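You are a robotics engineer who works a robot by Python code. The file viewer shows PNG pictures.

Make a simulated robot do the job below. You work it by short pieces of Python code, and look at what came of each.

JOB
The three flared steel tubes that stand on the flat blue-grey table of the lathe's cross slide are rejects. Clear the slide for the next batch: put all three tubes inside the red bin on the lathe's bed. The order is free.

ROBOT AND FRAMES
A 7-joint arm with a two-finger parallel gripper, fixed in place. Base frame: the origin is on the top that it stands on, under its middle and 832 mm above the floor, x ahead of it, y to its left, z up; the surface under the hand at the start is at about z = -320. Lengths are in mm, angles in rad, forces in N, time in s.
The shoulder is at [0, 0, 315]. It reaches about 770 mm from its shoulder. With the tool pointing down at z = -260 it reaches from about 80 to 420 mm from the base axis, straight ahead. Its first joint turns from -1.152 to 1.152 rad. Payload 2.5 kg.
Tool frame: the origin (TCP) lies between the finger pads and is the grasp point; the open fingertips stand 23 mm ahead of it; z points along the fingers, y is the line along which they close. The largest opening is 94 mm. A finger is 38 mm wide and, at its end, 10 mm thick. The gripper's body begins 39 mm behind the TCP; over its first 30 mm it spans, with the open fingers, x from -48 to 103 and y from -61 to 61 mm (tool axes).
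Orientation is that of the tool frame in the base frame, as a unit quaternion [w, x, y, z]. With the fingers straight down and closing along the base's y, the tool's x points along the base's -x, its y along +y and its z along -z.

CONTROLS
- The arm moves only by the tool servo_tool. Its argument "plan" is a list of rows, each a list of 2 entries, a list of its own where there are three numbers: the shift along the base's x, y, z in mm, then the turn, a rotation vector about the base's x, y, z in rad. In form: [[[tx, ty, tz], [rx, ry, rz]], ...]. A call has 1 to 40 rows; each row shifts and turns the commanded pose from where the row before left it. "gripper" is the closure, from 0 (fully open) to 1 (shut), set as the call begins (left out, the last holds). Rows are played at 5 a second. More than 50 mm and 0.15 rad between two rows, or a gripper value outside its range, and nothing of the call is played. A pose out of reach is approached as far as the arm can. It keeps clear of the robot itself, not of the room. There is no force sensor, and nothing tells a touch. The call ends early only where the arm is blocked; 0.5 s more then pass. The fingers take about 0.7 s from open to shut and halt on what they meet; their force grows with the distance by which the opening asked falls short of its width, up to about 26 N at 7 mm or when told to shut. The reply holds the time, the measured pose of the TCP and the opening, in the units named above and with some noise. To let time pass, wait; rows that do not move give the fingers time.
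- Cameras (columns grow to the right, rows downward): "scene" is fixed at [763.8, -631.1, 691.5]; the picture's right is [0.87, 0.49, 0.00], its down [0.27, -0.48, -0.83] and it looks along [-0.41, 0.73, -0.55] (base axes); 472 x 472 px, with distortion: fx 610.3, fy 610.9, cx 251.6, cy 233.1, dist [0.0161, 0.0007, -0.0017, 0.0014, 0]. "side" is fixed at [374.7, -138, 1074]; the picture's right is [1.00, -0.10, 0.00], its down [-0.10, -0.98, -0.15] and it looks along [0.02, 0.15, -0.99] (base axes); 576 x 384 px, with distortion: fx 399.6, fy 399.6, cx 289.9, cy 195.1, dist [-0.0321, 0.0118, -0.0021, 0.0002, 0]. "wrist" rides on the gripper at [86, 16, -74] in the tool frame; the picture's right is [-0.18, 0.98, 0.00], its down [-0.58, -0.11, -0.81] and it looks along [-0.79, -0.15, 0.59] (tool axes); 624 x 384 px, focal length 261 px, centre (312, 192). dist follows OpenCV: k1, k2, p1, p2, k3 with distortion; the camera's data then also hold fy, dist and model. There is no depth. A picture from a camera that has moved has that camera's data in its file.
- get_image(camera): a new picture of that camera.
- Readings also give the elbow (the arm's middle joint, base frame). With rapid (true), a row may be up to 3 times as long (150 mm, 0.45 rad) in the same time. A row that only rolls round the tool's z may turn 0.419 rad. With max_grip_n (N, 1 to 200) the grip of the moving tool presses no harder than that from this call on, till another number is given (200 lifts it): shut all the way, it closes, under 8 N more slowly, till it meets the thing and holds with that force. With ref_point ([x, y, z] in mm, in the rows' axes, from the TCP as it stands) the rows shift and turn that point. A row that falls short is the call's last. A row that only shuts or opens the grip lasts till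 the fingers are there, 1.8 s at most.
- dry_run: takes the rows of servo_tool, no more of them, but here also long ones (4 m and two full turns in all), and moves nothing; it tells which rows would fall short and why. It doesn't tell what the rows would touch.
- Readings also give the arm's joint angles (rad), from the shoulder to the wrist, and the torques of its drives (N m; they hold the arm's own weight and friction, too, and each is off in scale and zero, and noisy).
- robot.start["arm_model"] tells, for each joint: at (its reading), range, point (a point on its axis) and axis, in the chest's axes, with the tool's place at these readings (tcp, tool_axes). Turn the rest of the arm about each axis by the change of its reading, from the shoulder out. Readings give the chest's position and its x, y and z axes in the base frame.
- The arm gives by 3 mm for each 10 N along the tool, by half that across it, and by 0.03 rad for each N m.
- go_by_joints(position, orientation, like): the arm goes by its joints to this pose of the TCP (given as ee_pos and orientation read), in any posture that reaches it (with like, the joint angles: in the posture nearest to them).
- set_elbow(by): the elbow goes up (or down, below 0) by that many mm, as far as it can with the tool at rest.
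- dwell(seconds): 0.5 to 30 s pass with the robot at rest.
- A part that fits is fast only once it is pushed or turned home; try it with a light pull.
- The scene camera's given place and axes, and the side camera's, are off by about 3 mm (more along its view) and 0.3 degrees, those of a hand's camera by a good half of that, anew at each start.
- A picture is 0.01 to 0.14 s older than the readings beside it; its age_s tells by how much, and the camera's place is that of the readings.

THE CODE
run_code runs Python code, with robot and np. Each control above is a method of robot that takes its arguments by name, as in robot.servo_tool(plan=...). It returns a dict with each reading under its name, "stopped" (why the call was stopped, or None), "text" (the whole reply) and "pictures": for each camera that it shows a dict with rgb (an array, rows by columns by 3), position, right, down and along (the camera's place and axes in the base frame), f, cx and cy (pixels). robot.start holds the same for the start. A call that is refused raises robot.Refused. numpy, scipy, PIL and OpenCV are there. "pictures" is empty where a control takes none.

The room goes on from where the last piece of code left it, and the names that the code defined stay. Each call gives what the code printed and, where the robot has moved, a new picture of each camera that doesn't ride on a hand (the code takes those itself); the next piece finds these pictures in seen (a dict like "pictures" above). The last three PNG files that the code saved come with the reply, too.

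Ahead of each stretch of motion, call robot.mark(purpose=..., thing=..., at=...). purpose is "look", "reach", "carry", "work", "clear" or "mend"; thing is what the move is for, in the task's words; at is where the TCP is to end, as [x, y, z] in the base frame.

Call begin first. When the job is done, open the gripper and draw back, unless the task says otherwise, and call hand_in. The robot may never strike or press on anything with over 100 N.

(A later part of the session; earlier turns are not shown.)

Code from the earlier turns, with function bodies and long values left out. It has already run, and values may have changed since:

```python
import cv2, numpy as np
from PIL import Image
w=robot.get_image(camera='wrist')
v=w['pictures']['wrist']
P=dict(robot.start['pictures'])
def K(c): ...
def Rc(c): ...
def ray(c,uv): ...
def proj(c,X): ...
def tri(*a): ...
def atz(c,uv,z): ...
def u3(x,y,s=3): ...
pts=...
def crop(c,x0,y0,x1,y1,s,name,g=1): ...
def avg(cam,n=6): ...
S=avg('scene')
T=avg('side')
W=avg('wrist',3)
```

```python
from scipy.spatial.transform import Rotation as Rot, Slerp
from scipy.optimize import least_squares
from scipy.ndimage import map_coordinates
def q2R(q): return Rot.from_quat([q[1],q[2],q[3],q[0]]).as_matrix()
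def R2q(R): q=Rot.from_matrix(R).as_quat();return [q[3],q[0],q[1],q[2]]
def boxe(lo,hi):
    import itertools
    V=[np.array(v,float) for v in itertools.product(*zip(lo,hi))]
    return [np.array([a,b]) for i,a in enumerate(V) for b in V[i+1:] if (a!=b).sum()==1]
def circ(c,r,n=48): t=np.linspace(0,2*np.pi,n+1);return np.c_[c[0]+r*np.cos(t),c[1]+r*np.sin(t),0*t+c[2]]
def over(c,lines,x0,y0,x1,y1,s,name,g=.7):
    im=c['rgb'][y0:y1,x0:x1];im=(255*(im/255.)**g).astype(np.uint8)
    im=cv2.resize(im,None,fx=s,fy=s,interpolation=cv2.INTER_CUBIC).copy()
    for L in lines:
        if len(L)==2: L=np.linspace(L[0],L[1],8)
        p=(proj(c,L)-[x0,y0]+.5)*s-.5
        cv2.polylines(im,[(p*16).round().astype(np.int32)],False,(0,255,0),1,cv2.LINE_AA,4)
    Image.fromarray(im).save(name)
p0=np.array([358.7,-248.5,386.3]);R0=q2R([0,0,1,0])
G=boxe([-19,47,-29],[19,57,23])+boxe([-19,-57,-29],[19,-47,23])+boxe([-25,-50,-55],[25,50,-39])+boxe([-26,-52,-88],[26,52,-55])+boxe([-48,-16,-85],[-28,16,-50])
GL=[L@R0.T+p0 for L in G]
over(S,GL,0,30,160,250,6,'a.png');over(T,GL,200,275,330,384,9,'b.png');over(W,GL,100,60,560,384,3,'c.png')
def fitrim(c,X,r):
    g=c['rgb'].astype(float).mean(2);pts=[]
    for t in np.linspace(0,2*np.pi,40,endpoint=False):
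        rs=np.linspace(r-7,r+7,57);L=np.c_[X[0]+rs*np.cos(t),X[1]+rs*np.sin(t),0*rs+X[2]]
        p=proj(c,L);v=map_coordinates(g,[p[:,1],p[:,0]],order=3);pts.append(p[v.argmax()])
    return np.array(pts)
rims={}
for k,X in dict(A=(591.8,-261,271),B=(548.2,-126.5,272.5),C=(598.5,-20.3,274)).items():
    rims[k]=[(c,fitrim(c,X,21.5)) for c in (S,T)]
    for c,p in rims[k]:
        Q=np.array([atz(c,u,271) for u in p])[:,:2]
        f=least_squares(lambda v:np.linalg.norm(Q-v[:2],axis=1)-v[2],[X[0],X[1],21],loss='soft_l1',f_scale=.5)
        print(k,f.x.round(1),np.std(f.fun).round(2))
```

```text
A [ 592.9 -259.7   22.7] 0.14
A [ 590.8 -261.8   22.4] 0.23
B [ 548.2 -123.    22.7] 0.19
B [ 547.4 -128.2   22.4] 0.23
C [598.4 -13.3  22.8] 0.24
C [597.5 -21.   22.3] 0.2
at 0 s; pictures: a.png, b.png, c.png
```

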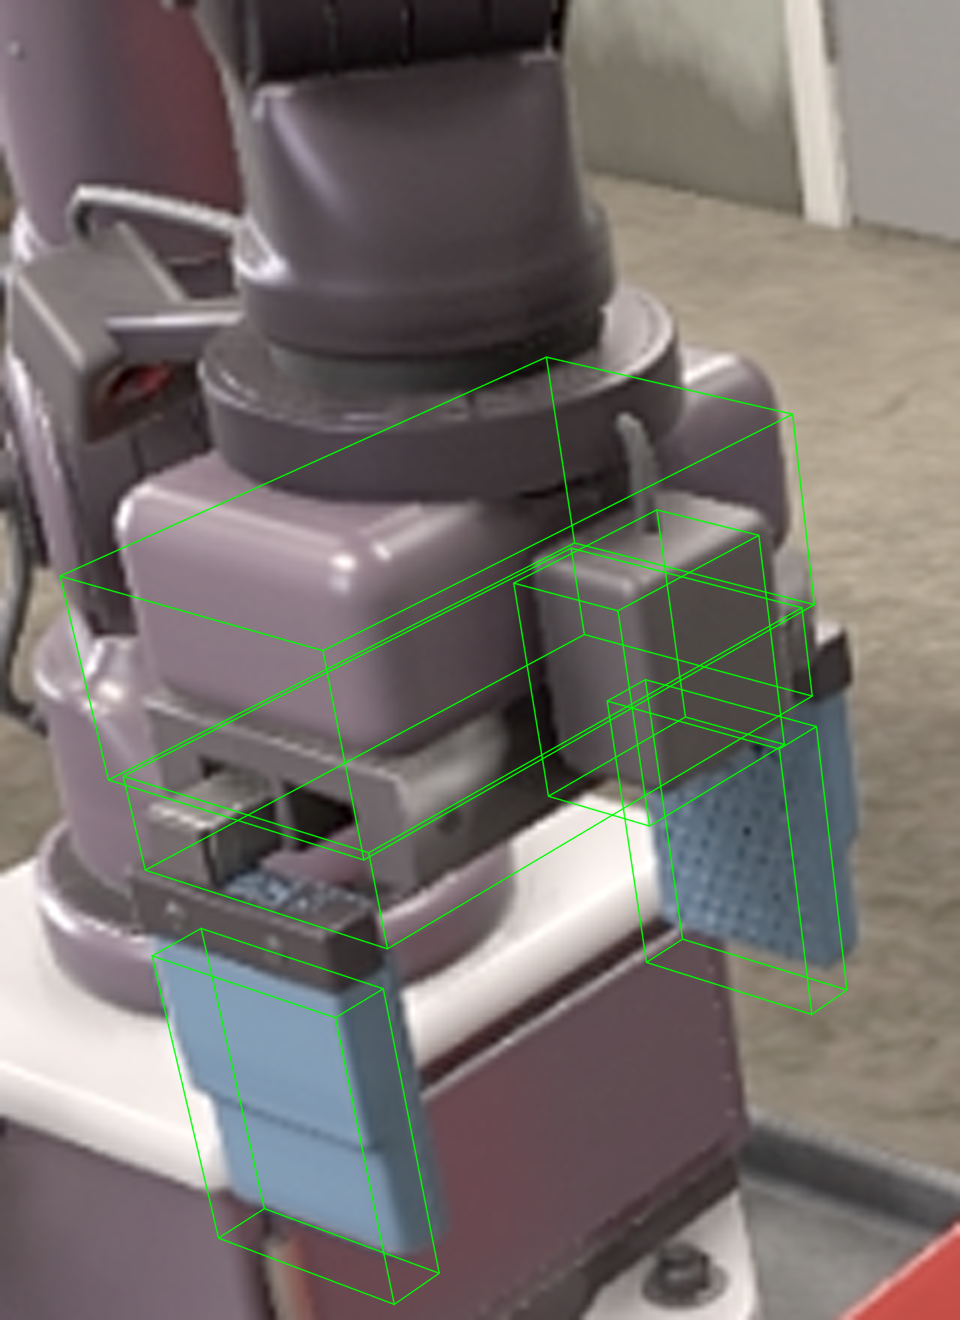

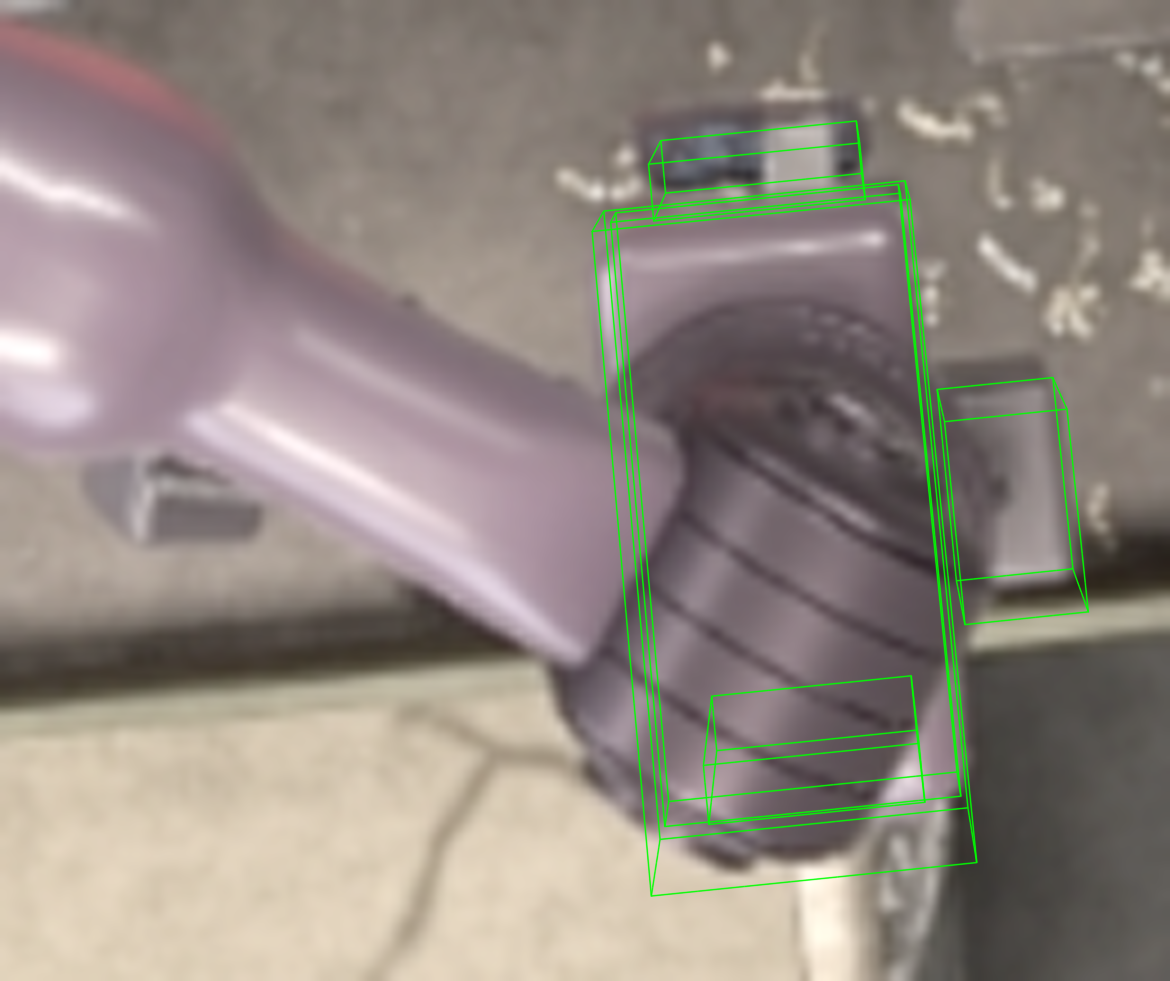

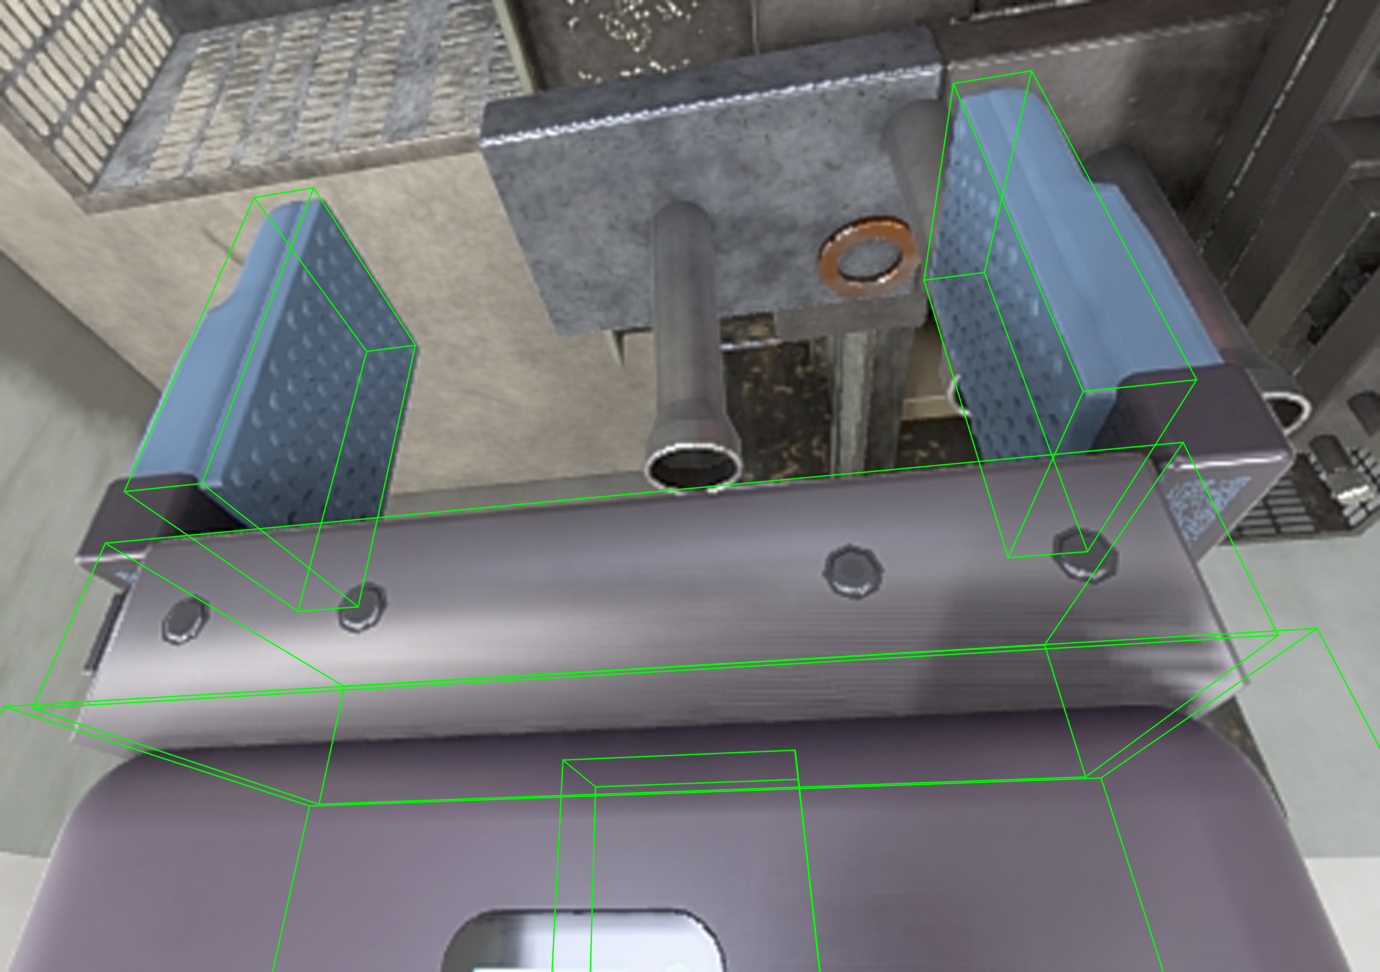

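```python
def uc(x,y,x0,y0,s): return np.array([(x+.5)/s-.5+x0,(y+.5)/s-.5+y0])
def pert(c,v):
    d=dict(c);R=Rot.from_rotvec(v[3:]).as_matrix();M=Rc(c)@R.T
    d['position']=c['position']+v[:3];d['right'],d['down'],d['along']=M;return d
tl=lambda v: R0@np.array(v,float)+p0
known=[(0,tl([19,-57,22]),uc(230,1195,0,30,6)),(0,tl([-19,-57,22]),uc(398,1257,0,30,6)),(0,tl([-19,-47,22]),uc(444,1231,0,30,6)),
(0,tl([19,47,22]),uc(660,920,0,30,6)),(0,tl([-19,47,22]),uc(825,971,0,30,6)),(0,tl([-19,57,22]),uc(859,949,0,30,6)),
(1,tl([0,61,-39]),uc(750,108,200,275,9)),(1,tl([0,0,-105]),uc(792,497,200,275,9))]
sh={'ring':(u3(1086,1266),u3(1197,755)),
'b00':(uc(82,572,85,205,7),uc(232,1028,190,140,9)),'b10':(uc(632,797,85,205,7),uc(778,972,190,140,9)),
'b01':(uc(692,76,85,205,7),uc(177,185,190,140,9)),'b11':(uc(1184,236,85,205,7),uc(700,137,190,140,9)),
'post':(u3(1245,540),u3(1166,388)),'tab':(uc(872,1066,230,210,5),uc(588,543,330,160,7)),
'bolt0':(u3(226,803),u3(520,697)),'bolt1':(u3(341,720),u3(519,587))}
names=list(sh);X0=np.array([tri((S,a),(T,b))[0] for a,b in sh.values()])
rimW=fitrim(W,(591,-263,266),22.4)
wob=[('ring',uc(868,255,100,60,3))]
def unpack(v):
    cs=[pert(c,v[6*i:6*i+6]) for i,c in enumerate((S,T,W))];X=dict(zip(names,v[18:18+3*len(names)].reshape(-1,3)));r=v[18+3*len(names):]
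    return cs,X,r
def atz2(c,p,z):
    n=cv2.undistortPoints(np.array(p,float)[:,None],K(c),np.array(c.get('dist',np.zeros(5)),float))[:,0]
    d=np.c_[n,np.ones(len(n))]@Rc(c);return c['position']+d*((z-c['position'][2])/d[:,2])[:,None]
def res(v):
    cs,X,r=unpack(v);o=[]
    for i,s in enumerate((1,1,.6)): o+=list(v[6*i:6*i+3]/3.5/s)+list(v[6*i+3:6*i+6]/.0052/s)
    for i,Xk,uv in known: o+=list((proj(cs[i],Xk)[0]-uv)/1.2)
    for n in names:
        for i in (0,1): o+=list((proj(cs[i],X[n])[0]-sh[n][i])/.7)
    for n,uv in wob: o+=list((proj(cs[2],X[n])[0]-uv)/.7)
    for j,k in enumerate('ABC'):
        for i in (0,1):
            Q=atz2(cs[i],rims[k][i][1],r[6]);o+=list((np.linalg.norm(Q[:,:2]-r[2*j:2*j+2],axis=1)-r[7])/1.5)
    o+=list((proj(cs[2],[r[0],r[1],r[6]])[0]-uc(693,465,100,60,3))/.7)
    zb=np.mean([X[n][2] for n in ('b00','b10','b01','b11')]);o+=[(X[n][2]-zb)/.7 for n in ('b00','b10','b01','b11')]
    o+=[(X['bolt0'][1]+X['bolt1'][1])/2,(X['bolt0'][0]-X['bolt1'][0])/1,(X['bolt0'][2]-X['bolt1'][2])/1]
    return np.array(o)
v0=np.r_[np.zeros(18),X0.ravel(),591,-261,548,-127,598,-20,270,22.4]
f=least_squares(res,v0,x_scale='jac');cs,X,r=unpack(f.x)
np.set_printoptions(suppress=True,precision=3,linewidth=150)
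print(f.cost,f.x[:18].reshape(3,6));print({k:v.round(1) for k,v in X.items()});print(r)
print([(proj(cs[i],Xk)[0]-uv).round(1) for i,Xk,uv in known])
cov=np.linalg.inv(f.jac.T@f.jac);print(np.sqrt(np.diag(cov))[18:].round(1))
dS,dT,dW=f.x[:18].reshape(3,6);S2,T2,W2=cs
```

```text
17.43788408397268 [[-1.78  -1.298 -3.755 -0.005 -0.002  0.   ]
 [-0.697 -5.9    4.587  0.003 -0.     0.004]
 [ 0.728  0.059  1.438  0.001 -0.002  0.   ]]
{'ring': array([ 639.2, -152.2,   99.2]), 'b00': array([ 195.8, -114.7,  103.3]), 'b10': array([ 342.8, -114.8,  103.2]), 'b01': array([195.4, 118.5, 103.3]), 'b11': array([341.5, 117.7, 103.2]), 'post': array([598.2,  96.9, 295.2]), 'tab': array([ 682.4, -121.5,   91. ]), 'bolt0': array([ 82.8, -49.3,  55. ]), 'bolt1': array([83.6, 48.3, 54.8])}
[ 592.779 -265.429  548.637 -130.594  598.778  -22.286  267.689   22.523]
[array([-0.1, -0.2]), array([1.3, 0.5]), array([ 1.1, -0.4]), array([-0.5, -0. ]), array([-0.3,  0. ]), array([-0.1, -0.3]), array([0.1, 0.3]), array([-1.3,  3.9])]
[1.5 1.6 2.2 1.9 1.5 2.2 1.6 1.5 2.2 2.3 2.1 2.3 1.9 2.2 2.2 1.6 2.4 1.9 1.7 2.2 2.9 2.2 1.2 2.6 2.2 1.3 2.6 1.1 1.1 1.  1.1 1.2 1.4 1.2 0.1]
at 0 s; pictures: none, as the robot has not moved
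```

```python
TU=dict(A=r[0:2].copy(),B=r[2:4].copy(),C=r[4:6].copy());ZT=r[6]
L=[]
for k,c in TU.items():
    for z,rad in ((ZT,23.5),(ZT-17,23.5),(ZT-30,19),(92,19)): L.append(circ([*c,z],rad))
L+=boxe([197,-114,-14],[341,117,103])
over(S2,L,230,210,430,472,5,'a.png');over(S2,L,85,205,265,390,7,'c.png',.8);over(T2,L,190,90,450,360,5,'b.png')
for n,a,b in [('floor01',uc(712,470,85,205,7),uc(283,298,190,140,9)),('low',uc(728,266,85,205,7),uc(245,236,190,140,9)),
 ('plate00',u3(783,692),u3(875,530)),('plate10',u3(998,758),u3(1027,514)),('postblk00',u3(1037,668),u3(1068,512)),('postblk10',u3(1335,752),u3(1254,492)),
 ('bolt',u3(1081,600),u3(1093,481)),('bolt',u3(1160,618),u3(1145,476)),('bolt',u3(1244,643),u3(1196,470)),('bolt',u3(1328,665),u3(1248,466)),('knob',u3(1025,270),u3(910,203)),('slide00',u3(770,748),u3(868,556)),('wing',u3(680,1083),u3(910,711)),('wing2',u3(545,1243),u3(920,842))]:
    print(n,tri((S2,a),(T2,b)))
print('bin bottom near', atz(S2,uc(655,1200,85,205,7),-14),atz(S2,uc(655,1200,85,205,7),-20))
print('table', [atz(T2,uc(*p,330,160,7),92) for p in ((117,588),(588,543),(200,1312),(685,1258))])
```

```text
floor01 (array([202.5, 109.2, -14.5]), [2.5, 2.5])
low (array([204.5, 115.7,  49. ]), [0.2, 0.2])
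plate00 (array([395.2,  41.8, 180.3]), [0.5, 0.5])
plate10 (array([512. ,  43. , 179.9]), [0.0, 0.0])
postblk00 (array([531.6,  28.3, 245.1]), [0.4, 0.4])
postblk10 (array([665. ,  29.7, 245.1]), [0.7, 0.7])
bolt (array([544.7,  41.3, 277.6]), [0.2, 0.2])
bolt (array([580.5,  41.1, 279. ]), [0.1, 0.1])
bolt (array([616.9,  42.6, 276.6]), [0.0, 0.0])
bolt (array([652.7,  41.8, 277.3]), [0.2, 0.2])
knob (array([435.5, 221.6, 348.3]), [1.4, 1.4])
slide00 (array([391.1,  29.3, 151.7]), [3.8, 3.8])
wing (array([412.8, -91.1,  32.9]), [0.5, 0.5])
wing2 (array([ 410.4, -203.3,   31.3]), [0.3, 0.3])
bin bottom near [ 339.9 -116.5  -14. ] [ 336.3 -112.1  -20. ]
table [array([ 515.2, -120.8,   92. ]), array([ 682.5, -121.3,   92. ]), array([ 515.3, -366.5,   92. ]), array([ 682. , -365.6,   92. ])]
at 0 s; pictures: a.png, c.png, b.png
```

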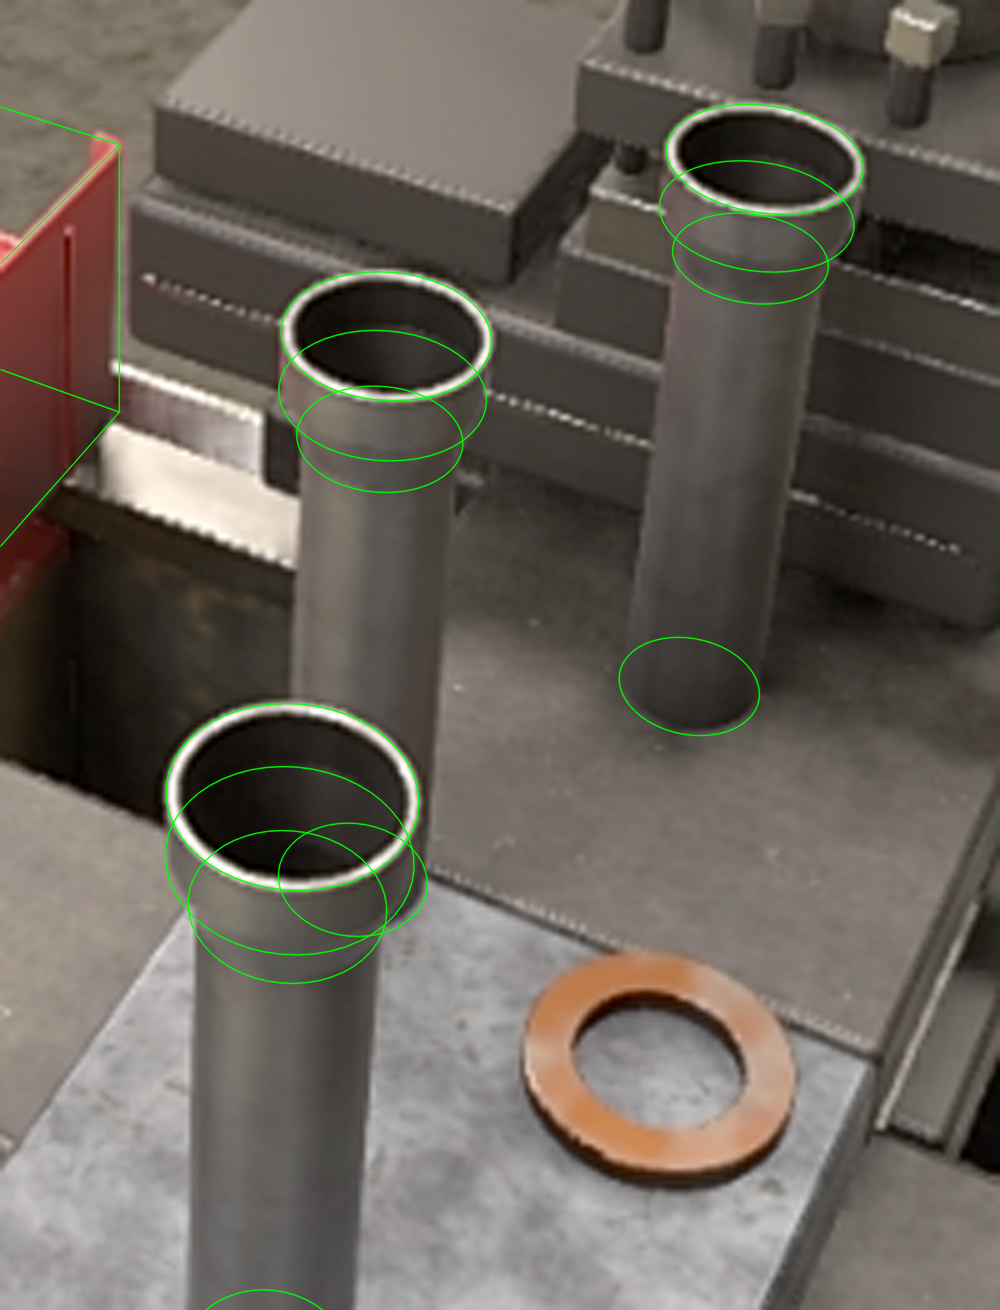

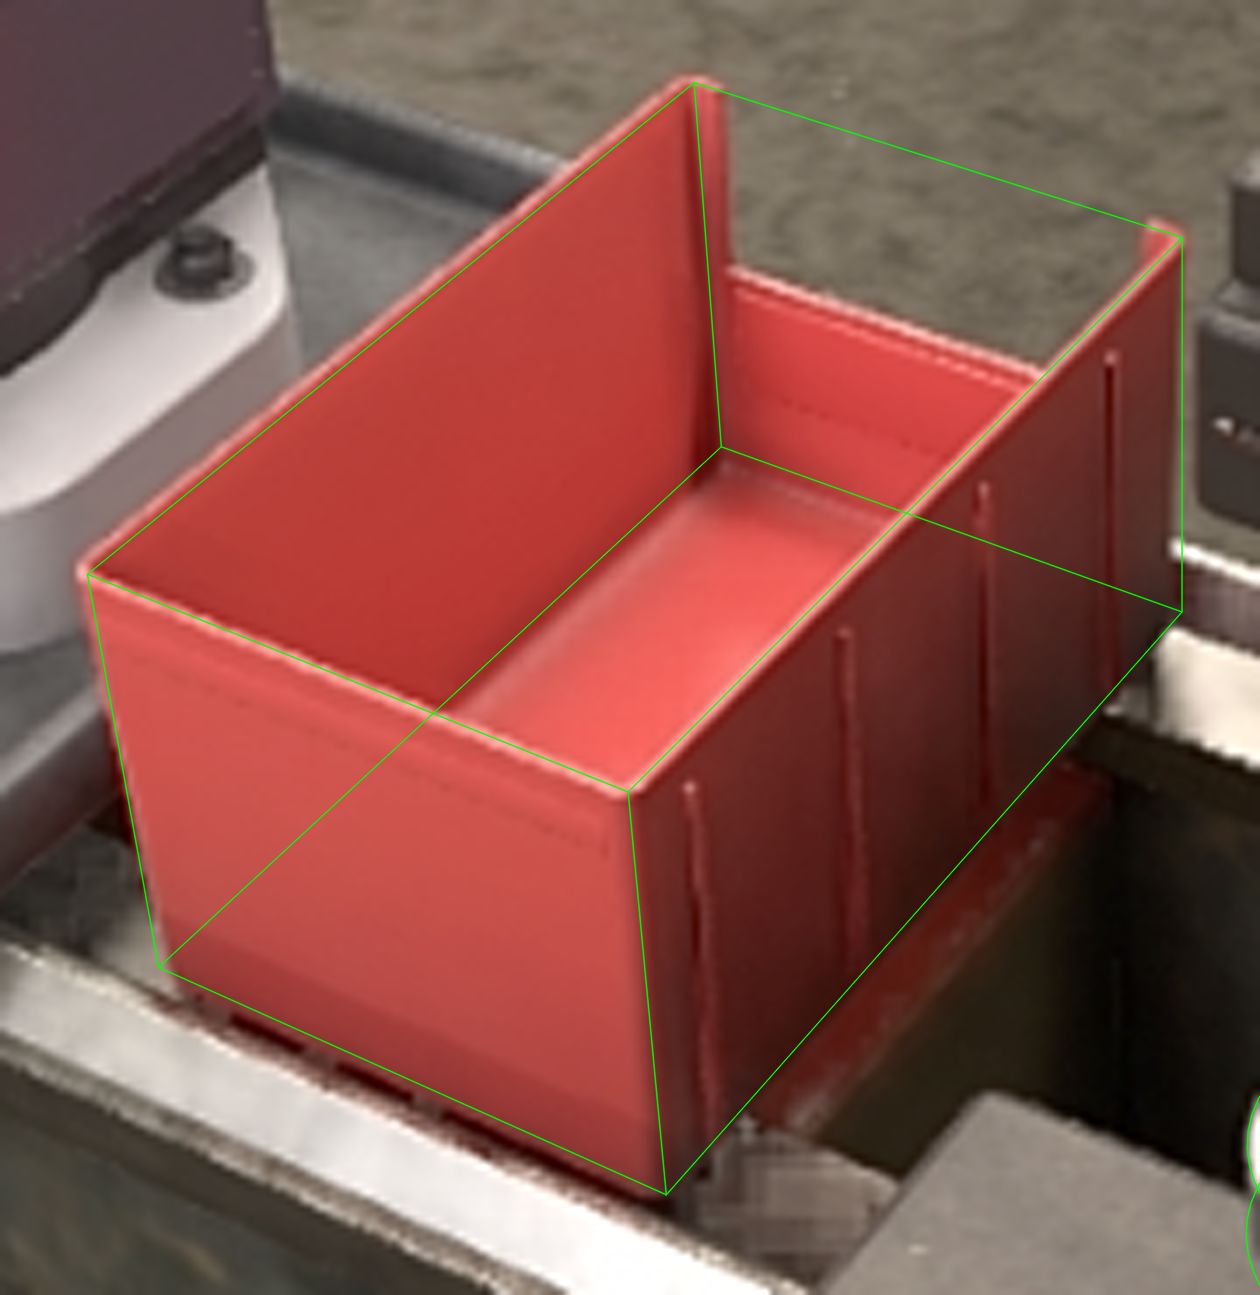

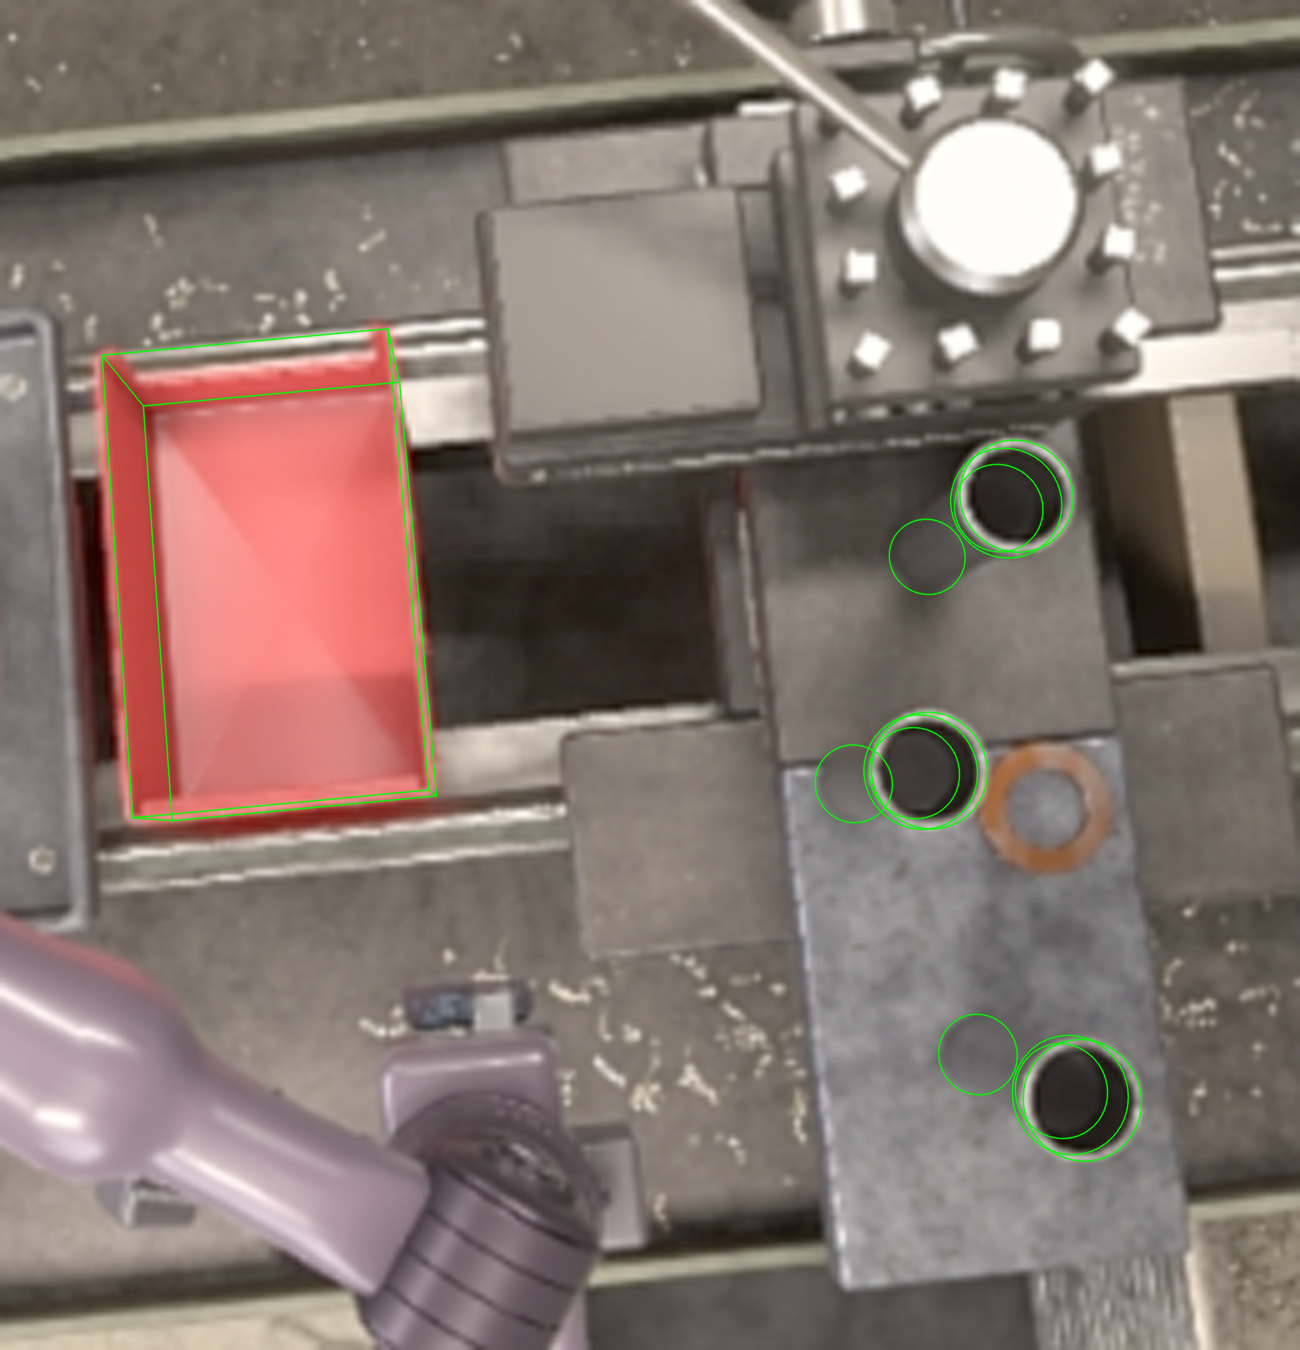

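```python
from scipy.interpolate import CubicSpline, BSpline
am=robot.start['arm_model'];q0=np.array(am['at']);AP=np.array(am['point'])+[0,0,315];AX=np.array(am['axis']);AX/=np.linalg.norm(AX,axis=1)[:,None]
TCP0=np.array(am['tcp'])+[0,0,315];RT0=Rot.from_matrix(np.array(am['tool_axes']).T).as_matrix();RG=np.array(am['range'])
def fk(q):
    R=np.eye(3);t=np.zeros(3);ps=[];ax=[]
    for i in range(7):
        ps.append(R@AP[i]+t);ax.append(R@AX[i])
        Ri=Rot.from_rotvec(AX[i]*(q[i]-q0[i])).as_matrix();t=R@(AP[i]-Ri@AP[i])+t;R=R@Ri
    return R@TCP0+t,R@RT0,np.array(ps),np.array(ax)
def ik(q,p,R,n=30):
    q=q.copy()
    for _ in range(n):
        pp,RR,ps,ax=fk(q);e=np.r_[(p-pp)/300,Rot.from_matrix(R@RR.T).as_rotvec()]
        if np.linalg.norm(e)<1e-4:break
        J=np.r_[np.cross(ax,pp-ps).T/300,ax.T];d=J.T@np.linalg.solve(J@J.T+1e-3*np.eye(6),e);q+=d*min(1,.1/np.abs(d).max())
    return q
rx=lambda a:Rot.from_euler('x',a,degrees=True).as_matrix();ry=lambda a:Rot.from_euler('y',a,degrees=True).as_matrix();rz=lambda a:Rot.from_euler('z',a,degrees=True).as_matrix()
PHI=12;E=11;ZG=212
# pose parameters: grip point (x,y,z), az, pitch up from straight down, roll about the (vertical at pitch 0) axis, lean along the tube
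def pose(v):
    x,y,z,az,pitch,lean,roll=v
    R=rz(az)@ry(-pitch)@rx(lean)@rz(roll)@R0
    return np.array([x,y,z])-E*R[:,2],R
def path(W,vmax=42,wmax=.135,ramp=.3,deg=3):
    W=np.array(W,float);k=min(deg,len(W)-1);kn=np.r_[[0]*k,np.linspace(0,1,len(W)-k+1),[1]*k];sp=BSpline(kn,W,k)
    u=np.linspace(0,1,300);Ps=[pose(sp(t)) for t in u]
    d=[max(np.linalg.norm(b[0]-a[0])/vmax,Rot.from_matrix(b[1]@a[1].T).magnitude()/wmax) for a,b in zip(Ps,Ps[1:])]
    s=np.r_[0,np.cumsum(d)];n=max(2,int(np.ceil(s[-1]/(1-ramp/2)+.5)))
    tt=np.linspace(0,1,1001);vel=np.clip(np.minimum(tt/(ramp*.4),(1-tt)/(ramp*.6)),0,1);c=np.cumsum(vel);c=(c-c[0])/(c[-1]-c[0])
    return [pose(sp(np.interp(np.interp((i+1)/n,tt,c)*s[-1],s,u))) for i in range(n)]
def rows(start,Ps):
    o=[];a=start
    for b in Ps:
        o.append([(b[0]-a[0]).round(3).tolist(),Rot.from_matrix(b[1]@a[1].T).as_rotvec().round(5).tolist()]);a=b
    return o
def bpts(lo,hi,st=6):
    g=[np.linspace(a,b,max(2,int((b-a)/st)+2)) for a,b in zip(lo,hi)];M=np.array(np.meshgrid(*g)).reshape(3,-1).T
    return M[((M==np.array(lo))|(M==np.array(hi))).any(1)]
def cyl(r,z0,z1): return np.vstack([circ([0,0,z],r,24) for z in np.linspace(z0,z1,max(2,int(abs(z1-z0)/8)+1))])
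BODY=np.vstack([bpts([-25,-47,-58],[25,47,-39]),bpts([-27,-49,-96],[27,49,-58]),bpts([-48,-18,-88],[-27,18,-50]),cyl(41,-110,-96),cyl(35,-140,-110),cyl(48,-215,-140),bpts([70,-8,-110],[118,42,-72]),bpts([80,-8,-72],[105,42,-58]),bpts([30,0,-125],[90,30,-95])])
def fing(w): return np.vstack([bpts([-19,s*w/2 if s>0 else -w/2-t,z0],[19,w/2+t if s>0 else -w/2,z1],4) for s in (1,-1) for t,z0,z1 in ((10,5,23),(14,-39,5))])
TUBE=np.vstack([cyl(17.8,93-ZG,239-ZG),cyl(23.5,250-ZG,268-ZG)])
Rg=ry(-(90-PHI))@R0;TUBE_T=TUBE@Rg+[0,0,E]
OBS={'table':([515,-367,-50],[683,160,93]),'wing':([410,-204,-50],[515,-90,33]),'slide':([389,24,-50],[700,160,155]),'plate':([395,41,150],[515,145,181]),'post':([531,28,150],[666,165,246]),'bolts':([536,33,240],[662,160,297]),'lever':([420,110,270],[590,240,365]),
'bin-x':([193,-117,-22],[199,120,104]),'bin+x':([339,-117,-22],[345,120,104]),'bin-y':([193,-117,-22],[345,-111,104]),'bin+y':([193,112,-22],[345,120,50]),'lip-':([193,112,-22],[206,120,104]),'lip+':([332,112,-22],[345,120,104]),'floor':([193,-117,-40],[345,120,-15]),'ped':([-90,-95,0],[105,95,200])}
def clear(Ps,w,held,tubes,show=25):
    best={}
    Q={'hand':BODY,'fing':fing(w)}
    if held:Q['tube']=TUBE_T
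    for i,(p,R) in enumerate(Ps):
        for qn,M in Q.items():
            M=M@R.T+p;D={}
            for n,(lo,hi) in OBS.items():
                d=np.maximum(np.array(lo)-M,M-np.array(hi));D[n]=(np.linalg.norm(np.maximum(d,0),axis=1)+np.minimum(d.max(1),0)).min()
            for k in tubes:
                rr=np.linalg.norm(M[:,:2]-TU[k],axis=1)
                D[k]=min(np.hypot(np.maximum(rr-17.8,0),np.maximum(M[:,2]-268,0)).min(),np.hypot(np.maximum(rr-23.5,0),np.maximum(np.abs(M[:,2]-257)-11,0)).min())
            for n,d in D.items():
                if d<best.get((qn,n),(show,))[0]:best[(qn,n)]=(round(float(d),1),i)
    return best
def gp(k,az,back=0,up=0):
    a=np.radians(az);return [TU[k][0]-back*np.cos(a),TU[k][1]-back*np.sin(a),ZG+up,az,90-PHI,0,0]
vstart=[358.7,-248.5,386.3-E,-34.7,0,0,34.7]
AZ=dict(A=-24,B=-13,C=18)
BX=269
def pl(d,al,roll,y,zup=0):
    # tube along y; hand tilted by al about the tube's axis
    s=np.sign(roll);return [BX+d-zup*np.tan(np.radians(al))*.35,y,12+zup,0,al,s*-PHI,roll]
inA=path([vstart,[420,-245,325,-30,30,0,20],gp('A',-24,125,35),gp('A',-24,70,10)])
gA=path([gp('A',-24,70,10),gp('A',-24,30,3),gp('A',-24)],vmax=25)
p,R=pose(pl(33,20,-90,-30));print('tube axis',R@Rg.T@[0,0,1],R[:,2]);p,R=pose(pl(0,0,90,30));print('tube axis',R@Rg.T@[0,0,1],R[:,2])
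cA=path([gp('A',-24),gp('A',-24,0,35),gp('A',-24,60,50),[420,-160,250,-18,50,4,-30],[310,-45,215,-4,22,11,-80],[285,-30,170,0,15,12,-90],[283,-30,90,0,17,12,-90],pl(33,20,-90,-30)])
print(len(inA),len(gA),len(cA))
print(clear(inA+gA,80,0,'ABC'));print(clear(cA,36,1,'BC'))
q=q0.copy()
for i,(p,R) in enumerate(inA+gA+cA):
    q=ik(q,p,R);print(i,p.round(),q.round(2),fk(q)[2][3].round())
cmd=(p0.copy(),R0.copy())
print(robot.dry_run(plan=rows(cmd,inA+gA))['text'])
print(robot.dry_run(plan=rows(cmd,(inA+gA)[1::2]+cA))['text'])
```

```text
tube axis [ 0. -1.  0.] [ 0.335  0.208 -0.919]
tube axis [0. 1. 0.] [ 0.    -0.208 -0.978]
14 4 23
{('fing', 'A'): (21.6, 17), ('hand', 'table'): (20.9, 17), ('hand', 'A'): (20.2, 17)}
{('tube', 'table'): (7.4, 0), ('tube', 'bin-y'): (24.1, 17), ('fing', 'bin+x'): (5.3, 22), ('hand', 'bin-x'): (18.4, 21), ('hand', 'bin+x'): (7.8, 22), ('hand', 'bin-y'): (13.5, 22), ('tube', 'bin+x'): (13.6, 22), ('tube', 'bin+y'): (23.0, 19), ('fing', 'floor'): (2.7, 22), ('tube', 'floor'): (3.6, 22)}
0 [ 362. -248.  383.] [ 0.6   0.37  0.    1.4   0.    1.34 -0.59] [110. -75. 585.]
1 [ 373. -246.  373.] [ 0.58  0.34 -0.    1.48  0.    1.19 -0.54] [105. -69. 589.]
2 [ 384. -244.  361.] [ 0.56  0.31 -0.    1.57  0.    1.   -0.48] [ 99. -63. 592.]
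3 [ 395. -241.  350.] [ 0.55  0.29 -0.    1.66  0.    0.82 -0.43] [ 95. -58. 595.]
4 [ 405. -238.  338.] [ 0.53  0.28 -0.01  1.75  0.    0.62 -0.37] [ 93. -54. 596.]
5 [ 416. -235.  325.] [ 0.51  0.28 -0.01  1.83  0.    0.42 -0.32] [ 95. -53. 596.]
6 [ 426. -232.  313.] [ 0.49  0.29 -0.02  1.9   0.01  0.22 -0.28] [100. -53. 594.]
7 [ 437. -230.  300.] [ 0.48  0.33 -0.01  1.96  0.04  0.01 -0.25] [109. -56. 590.]
8 [ 449. -227.  286.] [ 0.5   0.38  0.03  2.    0.05 -0.21 -0.23] [121. -64. 583.]
9 [ 462. -225.  272.] [ 0.52  0.46  0.07  2.02  0.05 -0.41 -0.19] [137. -76. 572.]
10 [ 476. -224.  257.] [ 0.53  0.55  0.1   2.01  0.03 -0.62 -0.15] [158. -88. 556.]
11 [ 495. -226.  240.] [ 0.53  0.67  0.12  1.96  0.02 -0.79 -0.11] [ 181. -102.  533.]
12 [ 513. -230.  228.] [ 0.53  0.76  0.13  1.88  0.01 -0.85 -0.1 ] [ 198. -111.  513.]
13 [ 519. -233.  224.] [ 0.53  0.79  0.13  1.85  0.   -0.85 -0.1 ] [ 202. -114.  507.]
14 [ 533. -239.  222.] [ 0.52  0.83  0.13  1.78  0.   -0.82 -0.1 ] [ 209. -116.  499.]
15 [ 552. -247.  218.] [ 0.52  0.88  0.13  1.68  0.01 -0.77 -0.1 ] [ 217. -119.  486.]
16 [ 571. -256.  216.] [ 0.51  0.93  0.12  1.57  0.01 -0.72 -0.11] [ 225. -122.  473.]
17 [ 583. -261.  214.] [ 0.51  0.96  0.12  1.5   0.01 -0.68 -0.11] [ 230. -124.  464.]
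18 [ 583. -261.  222.] [ 0.51  0.94  0.12  1.51  0.01 -0.67 -0.11] [ 228. -123.  469.]
19 [ 574. -257.  241.] [ 0.51  0.87  0.13  1.57  0.01 -0.65 -0.11] [ 217. -118.  487.]
20 [ 546. -243.  256.] [ 0.54  0.76  0.15  1.72  0.01 -0.66 -0.07] [ 196. -112.  515.]
21 [ 512. -224.  260.] [ 0.58  0.64  0.2   1.89 -0.01 -0.63  0.01] [ 171. -106.  540.]
22 [ 485. -207.  260.] [ 0.64  0.55  0.25  2.   -0.04 -0.56  0.1 ] [ 149. -101.  556.]
23 [ 463. -192.  259.] [ 0.7   0.48  0.31  2.08 -0.06 -0.47  0.21] [130. -98. 569.]
24 [ 443. -177.  258.] [ 0.77  0.42  0.38  2.14 -0.1  -0.39  0.32] [113. -94. 578.]
25 [ 425. -162.  255.] [ 0.85  0.38  0.48  2.19 -0.14 -0.3   0.45] [ 97. -92. 585.]
26 [ 407. -148.  252.] [ 0.96  0.34  0.59  2.24 -0.18 -0.21  0.58] [ 83. -91. 590.]
27 [ 391. -133.  249.] [ 1.08  0.32  0.74  2.27 -0.2  -0.13  0.69] [ 70. -93. 593.]
28 [ 375. -118.  245.] [ 1.21  0.32  0.88  2.31 -0.19 -0.05  0.77] [ 59. -96. 595.]
29 [ 360. -104.  240.] [ 1.31  0.31  1.    2.34 -0.14  0.03  0.83] [ 50. -97. 596.]
30 [345. -89. 235.] [ 1.37  0.31  1.08  2.37 -0.08  0.1   0.89] [ 44. -97. 597.]
31 [330. -74. 229.] [ 1.39  0.3   1.12  2.39 -0.02  0.16  0.94] [ 42. -94. 598.]
32 [316. -59. 221.] [1.37 0.29 1.12 2.42 0.04 0.22 1.01] [ 43. -91. 599.]
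33 [301. -46. 208.] [1.29 0.29 1.06 2.44 0.07 0.25 1.09] [ 51. -89. 598.]
34 [287. -36. 176.] [1.09 0.37 0.86 2.47 0.02 0.19 1.21] [  76. -100.  589.]
35 [283. -33. 137.] [ 0.9   0.49  0.65  2.48 -0.05  0.05  1.24] [ 114. -116.  569.]
36 [285. -32.  97.] [ 0.77  0.65  0.51  2.46 -0.07 -0.11  1.23] [ 152. -130.  540.]
37 [290. -32.  64.] [ 0.72  0.79  0.44  2.42 -0.09 -0.22  1.2 ] [ 181. -142.  509.]
38 [294. -32.  41.] [ 0.69  0.88  0.4   2.38 -0.1  -0.29  1.18] [ 198. -149.  486.]
39 [297. -32.  27.] [ 0.68  0.94  0.38  2.35 -0.11 -0.33  1.17] [ 207. -153.  471.]
40 [298. -32.  22.] [ 0.67  0.96  0.38  2.34 -0.11 -0.34  1.16] [ 210. -154.  466.]
every row is in reach
would fall short: row 23, 25, 26 (row 23: joint 7 at its end (1 is at the shoulder); short by 6.0 mm and 0.035 rad; another posture of the arm reaches the last pose)
at 0 s; pictures: scene, side
```

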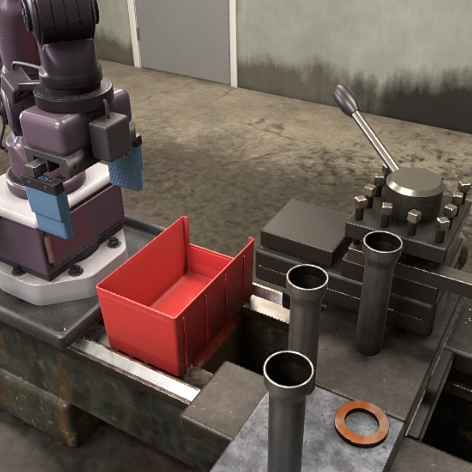

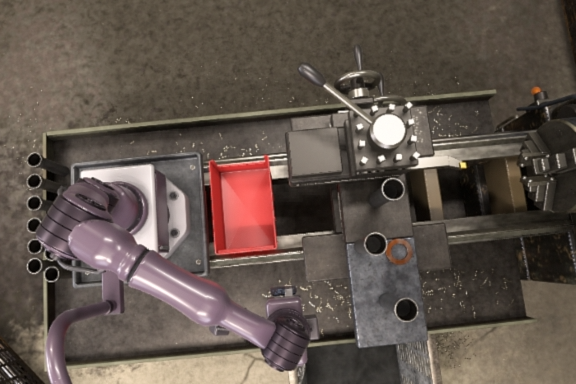

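```python
def ik6(p,R,branch,j3=0.,seed=None):
    best=None
    seeds=[seed] if seed is not None else [np.array([-np.arctan2(p[1],p[0]),.6,j3,2.0,j5,branch*.6,j7]) for j5 in (0,-1.5,1.5) for j7 in (0,-1.5,1.5)]
    for s in seeds:
        def fr(v):
            q=np.insert(v,2,j3);pp,RR,_,_=fk(q);return np.r_[(p-pp)/300,Rot.from_matrix(R@RR.T).as_rotvec()]
        f=least_squares(fr,np.delete(s,2),method='lm');q=np.insert(f.x,2,j3)
        if f.cost<1e-8:
            if q[5]*branch<0:q[5]*=-1;q[4]+=np.pi;q[6]+=np.pi
            q=(q+np.pi)%(2*np.pi)-np.pi
            if q[3]>0: return q
for n,v,b in [('A',gp('A',-24),-1),('Aup',gp('A',-24,60,50),-1),('B',gp('B',-13),-1),('C',gp('C',18),-1),('C2',gp('C',18,80,20),-1)]+[(f'{d} {al} {ro} z{zu}',[BX+d,y,12+zu,0,al,-np.sign(ro)*PHI,ro],1) for d,al,ro,y in ((33,20,-90,-28),(-33,-20,-90,-28),(0,0,90,30)) for zu in (0,50,130)]:
    print(n,ik6(*pose(v),b).round(2))
```

```text
A [ 0.42  0.96  0.    1.5  -0.   -0.68  0.  ]
Aup [ 0.42  0.7   0.    1.82 -0.   -0.74  0.  ]
B [ 0.24  0.78  0.    1.91 -0.01 -0.91  0.01]
C [ 0.18  0.88  0.    1.68 -0.65 -0.87  0.35]
C2 [ 0.28  0.69  0.    2.   -0.71 -1.    0.29]
33 20 -90 z0 [ 0.27  0.9   0.    2.34  2.46  0.48 -1.21]
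33 20 -90 z50 [ 0.27  0.69  0.    2.42  2.26  0.38 -0.99]
33 20 -90 z130 [ 0.27  0.36  0.    2.47  1.47  0.29 -0.16]
-33 -20 -90 z0 [0.22 0.91 0.   2.15 0.29 0.48 1.11]
-33 -20 -90 z50 [0.22 0.74 0.   2.22 0.24 0.58 1.16]
-33 -20 -90 z130 [0.22 0.46 0.   2.27 0.18 0.81 1.24]
0 0 90 z0 [-0.25  0.86  0.    2.27 -1.26  0.21 -0.07]
0 0 90 z50 [-0.25  0.67  0.    2.33 -0.82  0.28 -0.52]
0 0 90 z130 [-0.25  0.37  0.    2.37 -0.44  0.5  -0.93]
at 0 s; pictures: none, as the robot has not moved
```

```python
def jq(v,b): return ik6(*pose(v),b)
def jpath(Q,vmax=42,wmax=.135,jmax=.22,ramp=.3,deg=3,endslow=0):
    Q=np.array(Q,float);k=min(deg,len(Q)-1);kn=np.r_[[0]*k,np.linspace(0,1,len(Q)-k+1),[1]*k];sp=BSpline(kn,Q,k)
    u=np.linspace(0,1,200);qs=sp(u);Ps=[fk(q)[:2] for q in qs]
    d=np.array([max(np.linalg.norm(b[0]-a[0])/vmax,Rot.from_matrix(b[1]@a[1].T).magnitude()/wmax,np.abs(qb-qa).max()/jmax) for a,b,qa,qb in zip(Ps,Ps[1:],qs,qs[1:])])
    s=np.r_[0,np.cumsum(d)];n=max(2,int(np.ceil(s[-1]/(1-ramp/2)+.3)))
    tt=np.linspace(0,1,1001);vel=np.clip(np.minimum(tt/(ramp*.4),(1-tt)/(ramp*.6)),0,1);c=np.cumsum(vel);c=(c-c[0])/(c[-1]-c[0])
    qq=[sp(np.interp(np.interp((i+1)/n,tt,c)*s[-1],s,u)) for i in range(n)]
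    return [fk(q)[:2] for q in qq],np.array(qq)
def showp(Ps,qq):
    for i,((p,R),q) in enumerate(zip(Ps,qq)):print(i,(p+E*R[:,2]).round(),q.round(2))
def pb(d,al,roll,y,z): return [BX+d,y,z,0,al,-np.sign(roll)*PHI,roll]
qs=ik6(p0,R0,1)
qpre=jq(gp('A',-24,70,8),-1)
inA,qi=jpath([qs,(qs+jq(gp('A',-24,130,25),-1))/2,jq(gp('A',-24,130,25),-1),qpre]);showp(inA,qi)
gA=path([gp('A',-24,70,8),gp('A',-24,30,2),gp('A',-24)],vmax=25)
def carry(k,az,fin,top,mid,j1mid):
    d,al,ro,y,z=fin
    qa=jq(gp(k,az,70,55),-1);qt=jq(pb(top[0],top[1],ro,y,165),1)
    m1=qa*.6+qt*.4;m2=qa*.3+qt*.7;m1[4]=m2[4]=mid;m1[5]=-.3;m2[5]=.3;m1[6]=.4*(qt[6]+qt[4])-mid;m2[6]=.75*(qt[6]+qt[4])-mid
    m1[0]=m2[0]=0;m1[0]=qa[0]*.6+qt[0]*.4+j1mid;m2[0]=qa[0]*.3+qt[0]*.7+j1mid
    Q=[jq(gp(k,az),-1),jq(gp(k,az,0,35),-1),qa,m1,m2,qt]
    for f_,zz in ((.3,110),(.7,60),(1,z+18),(1,z)):
        Q.append(jq(pb(top[0]+(d-top[0])*f_-(2*np.sign(d) if zz==z+18 else 0),top[1]+(al-top[1])*f_,ro,y,zz),1))
    return jpath(Q,ramp=.25)
cA,qc=carry('A',-24,(32,20,-90,-26,12),(16,6),0,0);showp(cA,qc)
print(clear(inA+gA,80,0,'ABC'));print(clear(cA,36,1,'BC'))
print(robot.dry_run(plan=rows(cmd,inA+gA))['text'])
pre=(inA+gA)[-1::-3][::-1];print(len(pre)+len(cA))
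print(robot.dry_run(plan=rows(cmd,pre+cA))['text'])
```

```text
0 [ 366. -251.  367.] [ 0.6   0.39  0.    1.39 -0.    1.33 -0.59]
1 [ 386. -257.  344.] [ 0.59  0.4   0.    1.45 -0.    1.16 -0.55]
2 [ 408. -262.  320.] [ 0.57  0.43  0.    1.51 -0.    0.95 -0.49]
3 [ 427. -266.  298.] [ 0.56  0.45  0.    1.57 -0.    0.75 -0.44]
4 [ 445. -267.  280.] [ 0.54  0.47  0.    1.63 -0.    0.55 -0.39]
5 [ 460. -266.  265.] [ 0.52  0.5   0.    1.69 -0.    0.35 -0.34]
6 [ 472. -263.  253.] [ 0.51  0.52  0.    1.75 -0.    0.15 -0.28]
7 [ 482. -259.  243.] [ 0.49  0.55  0.    1.8  -0.   -0.05 -0.23]
8 [ 490. -253.  236.] [ 0.48  0.58  0.    1.85 -0.   -0.25 -0.18]
9 [ 496. -247.  232.] [ 0.46  0.61  0.    1.9  -0.   -0.44 -0.13]
10 [ 501. -239.  229.] [ 0.45  0.65  0.    1.93 -0.   -0.62 -0.08]
11 [ 508. -233.  227.] [ 0.43  0.7   0.    1.93 -0.   -0.79 -0.03]
12 [ 522. -234.  222.] [ 0.42  0.77  0.    1.88 -0.   -0.86  0.  ]
13 [ 529. -237.  220.] [ 0.42  0.79  0.    1.85 -0.   -0.86  0.  ]
0 [ 593. -265.  220.] [ 0.42  0.94  0.    1.51 -0.   -0.67  0.  ]
1 [ 585. -261.  240.] [ 0.42  0.87  0.    1.57 -0.   -0.65  0.01]
2 [ 556. -245.  253.] [ 0.42  0.75  0.    1.73 -0.   -0.65  0.05]
3 [ 528. -225.  247.] [ 0.4   0.66  0.    1.86 -0.   -0.61  0.14]
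4 [ 510. -209.  237.] [ 0.39  0.61  0.    1.93 -0.   -0.54  0.24]
5 [ 495. -196.  226.] [ 0.38  0.58  0.    1.98 -0.   -0.46  0.34]
6 [ 479. -183.  214.] [ 0.36  0.55  0.    2.02 -0.   -0.38  0.43]
7 [ 463. -170.  203.] [ 0.35  0.52  0.    2.06 -0.   -0.29  0.53]
8 [ 446. -158.  192.] [ 0.34  0.5   0.    2.09 -0.   -0.19  0.62]
9 [ 426. -146.  182.] [ 0.33  0.48  0.    2.12  0.   -0.09  0.71]
10 [ 406. -134.  173.] [0.32 0.45 0.   2.15 0.01 0.   0.79]
11 [ 384. -121.  166.] [0.31 0.43 0.   2.18 0.03 0.1  0.86]
12 [ 361. -107.  161.] [0.3  0.41 0.   2.21 0.07 0.2  0.91]
13 [338. -91. 159.] [0.28 0.38 0.   2.25 0.13 0.29 0.95]
14 [316. -70. 158.] [0.27 0.35 0.   2.29 0.25 0.37 0.94]
15 [298. -44. 156.] [0.25 0.33 0.   2.34 0.44 0.42 0.85]
16 [293. -27. 147.] [0.24 0.36 0.   2.37 0.65 0.41 0.69]
17 [293. -21. 132.] [0.24 0.41 0.   2.39 0.87 0.36 0.48]
18 [294. -19. 117.] [0.24 0.46 0.   2.4  1.08 0.33 0.27]
19 [294. -19. 104.] [0.24 0.52 0.   2.4  1.28 0.31 0.05]
20 [295. -18.  92.] [ 0.25  0.56  0.    2.4   1.49  0.3  -0.17]
21 [296. -18.  80.] [ 0.25  0.61  0.    2.4   1.7   0.31 -0.38]
22 [297. -19.  68.] [ 0.25  0.66  0.    2.4   1.9   0.33 -0.6 ]
23 [298. -20.  55.] [ 0.26  0.72  0.    2.39  2.1   0.36 -0.81]
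24 [299. -22.  42.] [ 0.26  0.77  0.    2.39  2.27  0.4  -0.99]
25 [300. -25.  29.] [ 0.26  0.83  0.    2.37  2.39  0.44 -1.12]
26 [301. -26.  17.] [ 0.26  0.88  0.    2.35  2.46  0.47 -1.2 ]
27 [301. -26.  12.] [ 0.26  0.9   0.    2.35  2.47  0.48 -1.21]
{('fing', 'A'): (21.6, 17), ('hand', 'table'): (20.9, 17), ('hand', 'A'): (20.2, 17)}
{('tube', 'table'): (7.6, 0), ('tube', 'bin+x'): (-1.4, 12), ('fing', 'bin+x'): (6.4, 27), ('tube', 'lip+'): (21.9, 23), ('tube', 'bin+y'): (12.5, 22), ('hand', 'bin+x'): (8.8, 27), ('hand', 'bin-y'): (17.5, 27), ('hand', 'bin-x'): (17.9, 26), ('fing', 'floor'): (2.7, 27), ('tube', 'floor'): (3.6, 27)}
every row is in reach
34
every row is in reach
at 0 s; pictures: scene, side
```

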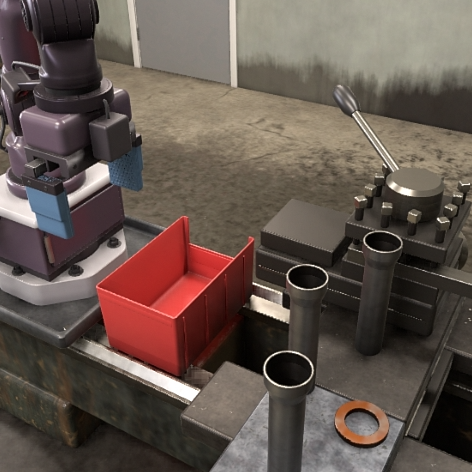

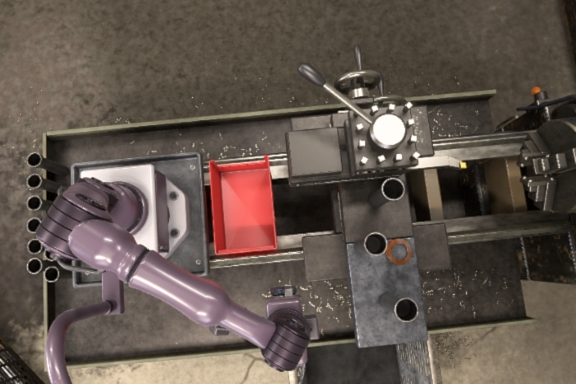

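```python
def go(Ps,**kw):
    global cmd,last
    last=robot.servo_tool(plan=rows(cmd,Ps),**kw);cmd=Ps[-1]
    print(last['stopped'],last['clock'],'pos',last['ee_pos'],'err',(np.array(last['ee_pos'])-cmd[0]).round(1),Rot.from_matrix(q2R(last['orientation'])@cmd[1].T).as_rotvec().round(3),'w',last['width'],'q',last['joint angles'],'elbow',last['elbow'])
    return last
def gw(w): return float(1-w/94)
def cams():
    return pert(avg('scene',3),dS),pert(avg('side',3),dT),avg('wrist',2)
def tubel(c):
    return [circ([*c,z],rad) for z,rad in ((ZT,23.5),(ZT-15,23.5),(ZT-29,17.8),(ZG,17.8),(93,17.8))]
def handl(p,R,w):
    G=boxe([-19,w/2,-29],[19,w/2+10,23])+boxe([-19,-w/2-10,-29],[19,-w/2,23])+boxe([-27,-49,-96],[27,49,-58])
    return [L@R.T+p for L in G]
robot.mark(purpose='reach',thing='first flared steel tube',at=pose(gp('A',-24))[0].round(1).tolist())
go(inA,gripper=gw(80))
s,t,w=cams()
L=sum([tubel(c) for c in TU.values()],[])
over(w,L,0,0,624,384,2,'a.png');H=handl(np.array(last['ee_pos']),q2R(last['orientation']),last['width'])
over(s,H,0,200,340,472,4,'b.png');over(t,H,270,220,430,350,7,'c.png')
```

```text
None 3.2 pos [519.9, -229.5, 220.7] err [ 0.9  3.1 -1.6] [-0.001  0.004 -0.002] w 79.9 q [0.557, 0.798, 0.173, 1.845, 0.017, -0.853, -0.138] elbow [202.1, -118.2, 504.4]
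at 3 s; pictures: scene, side, a.png, b.png, c.png
```

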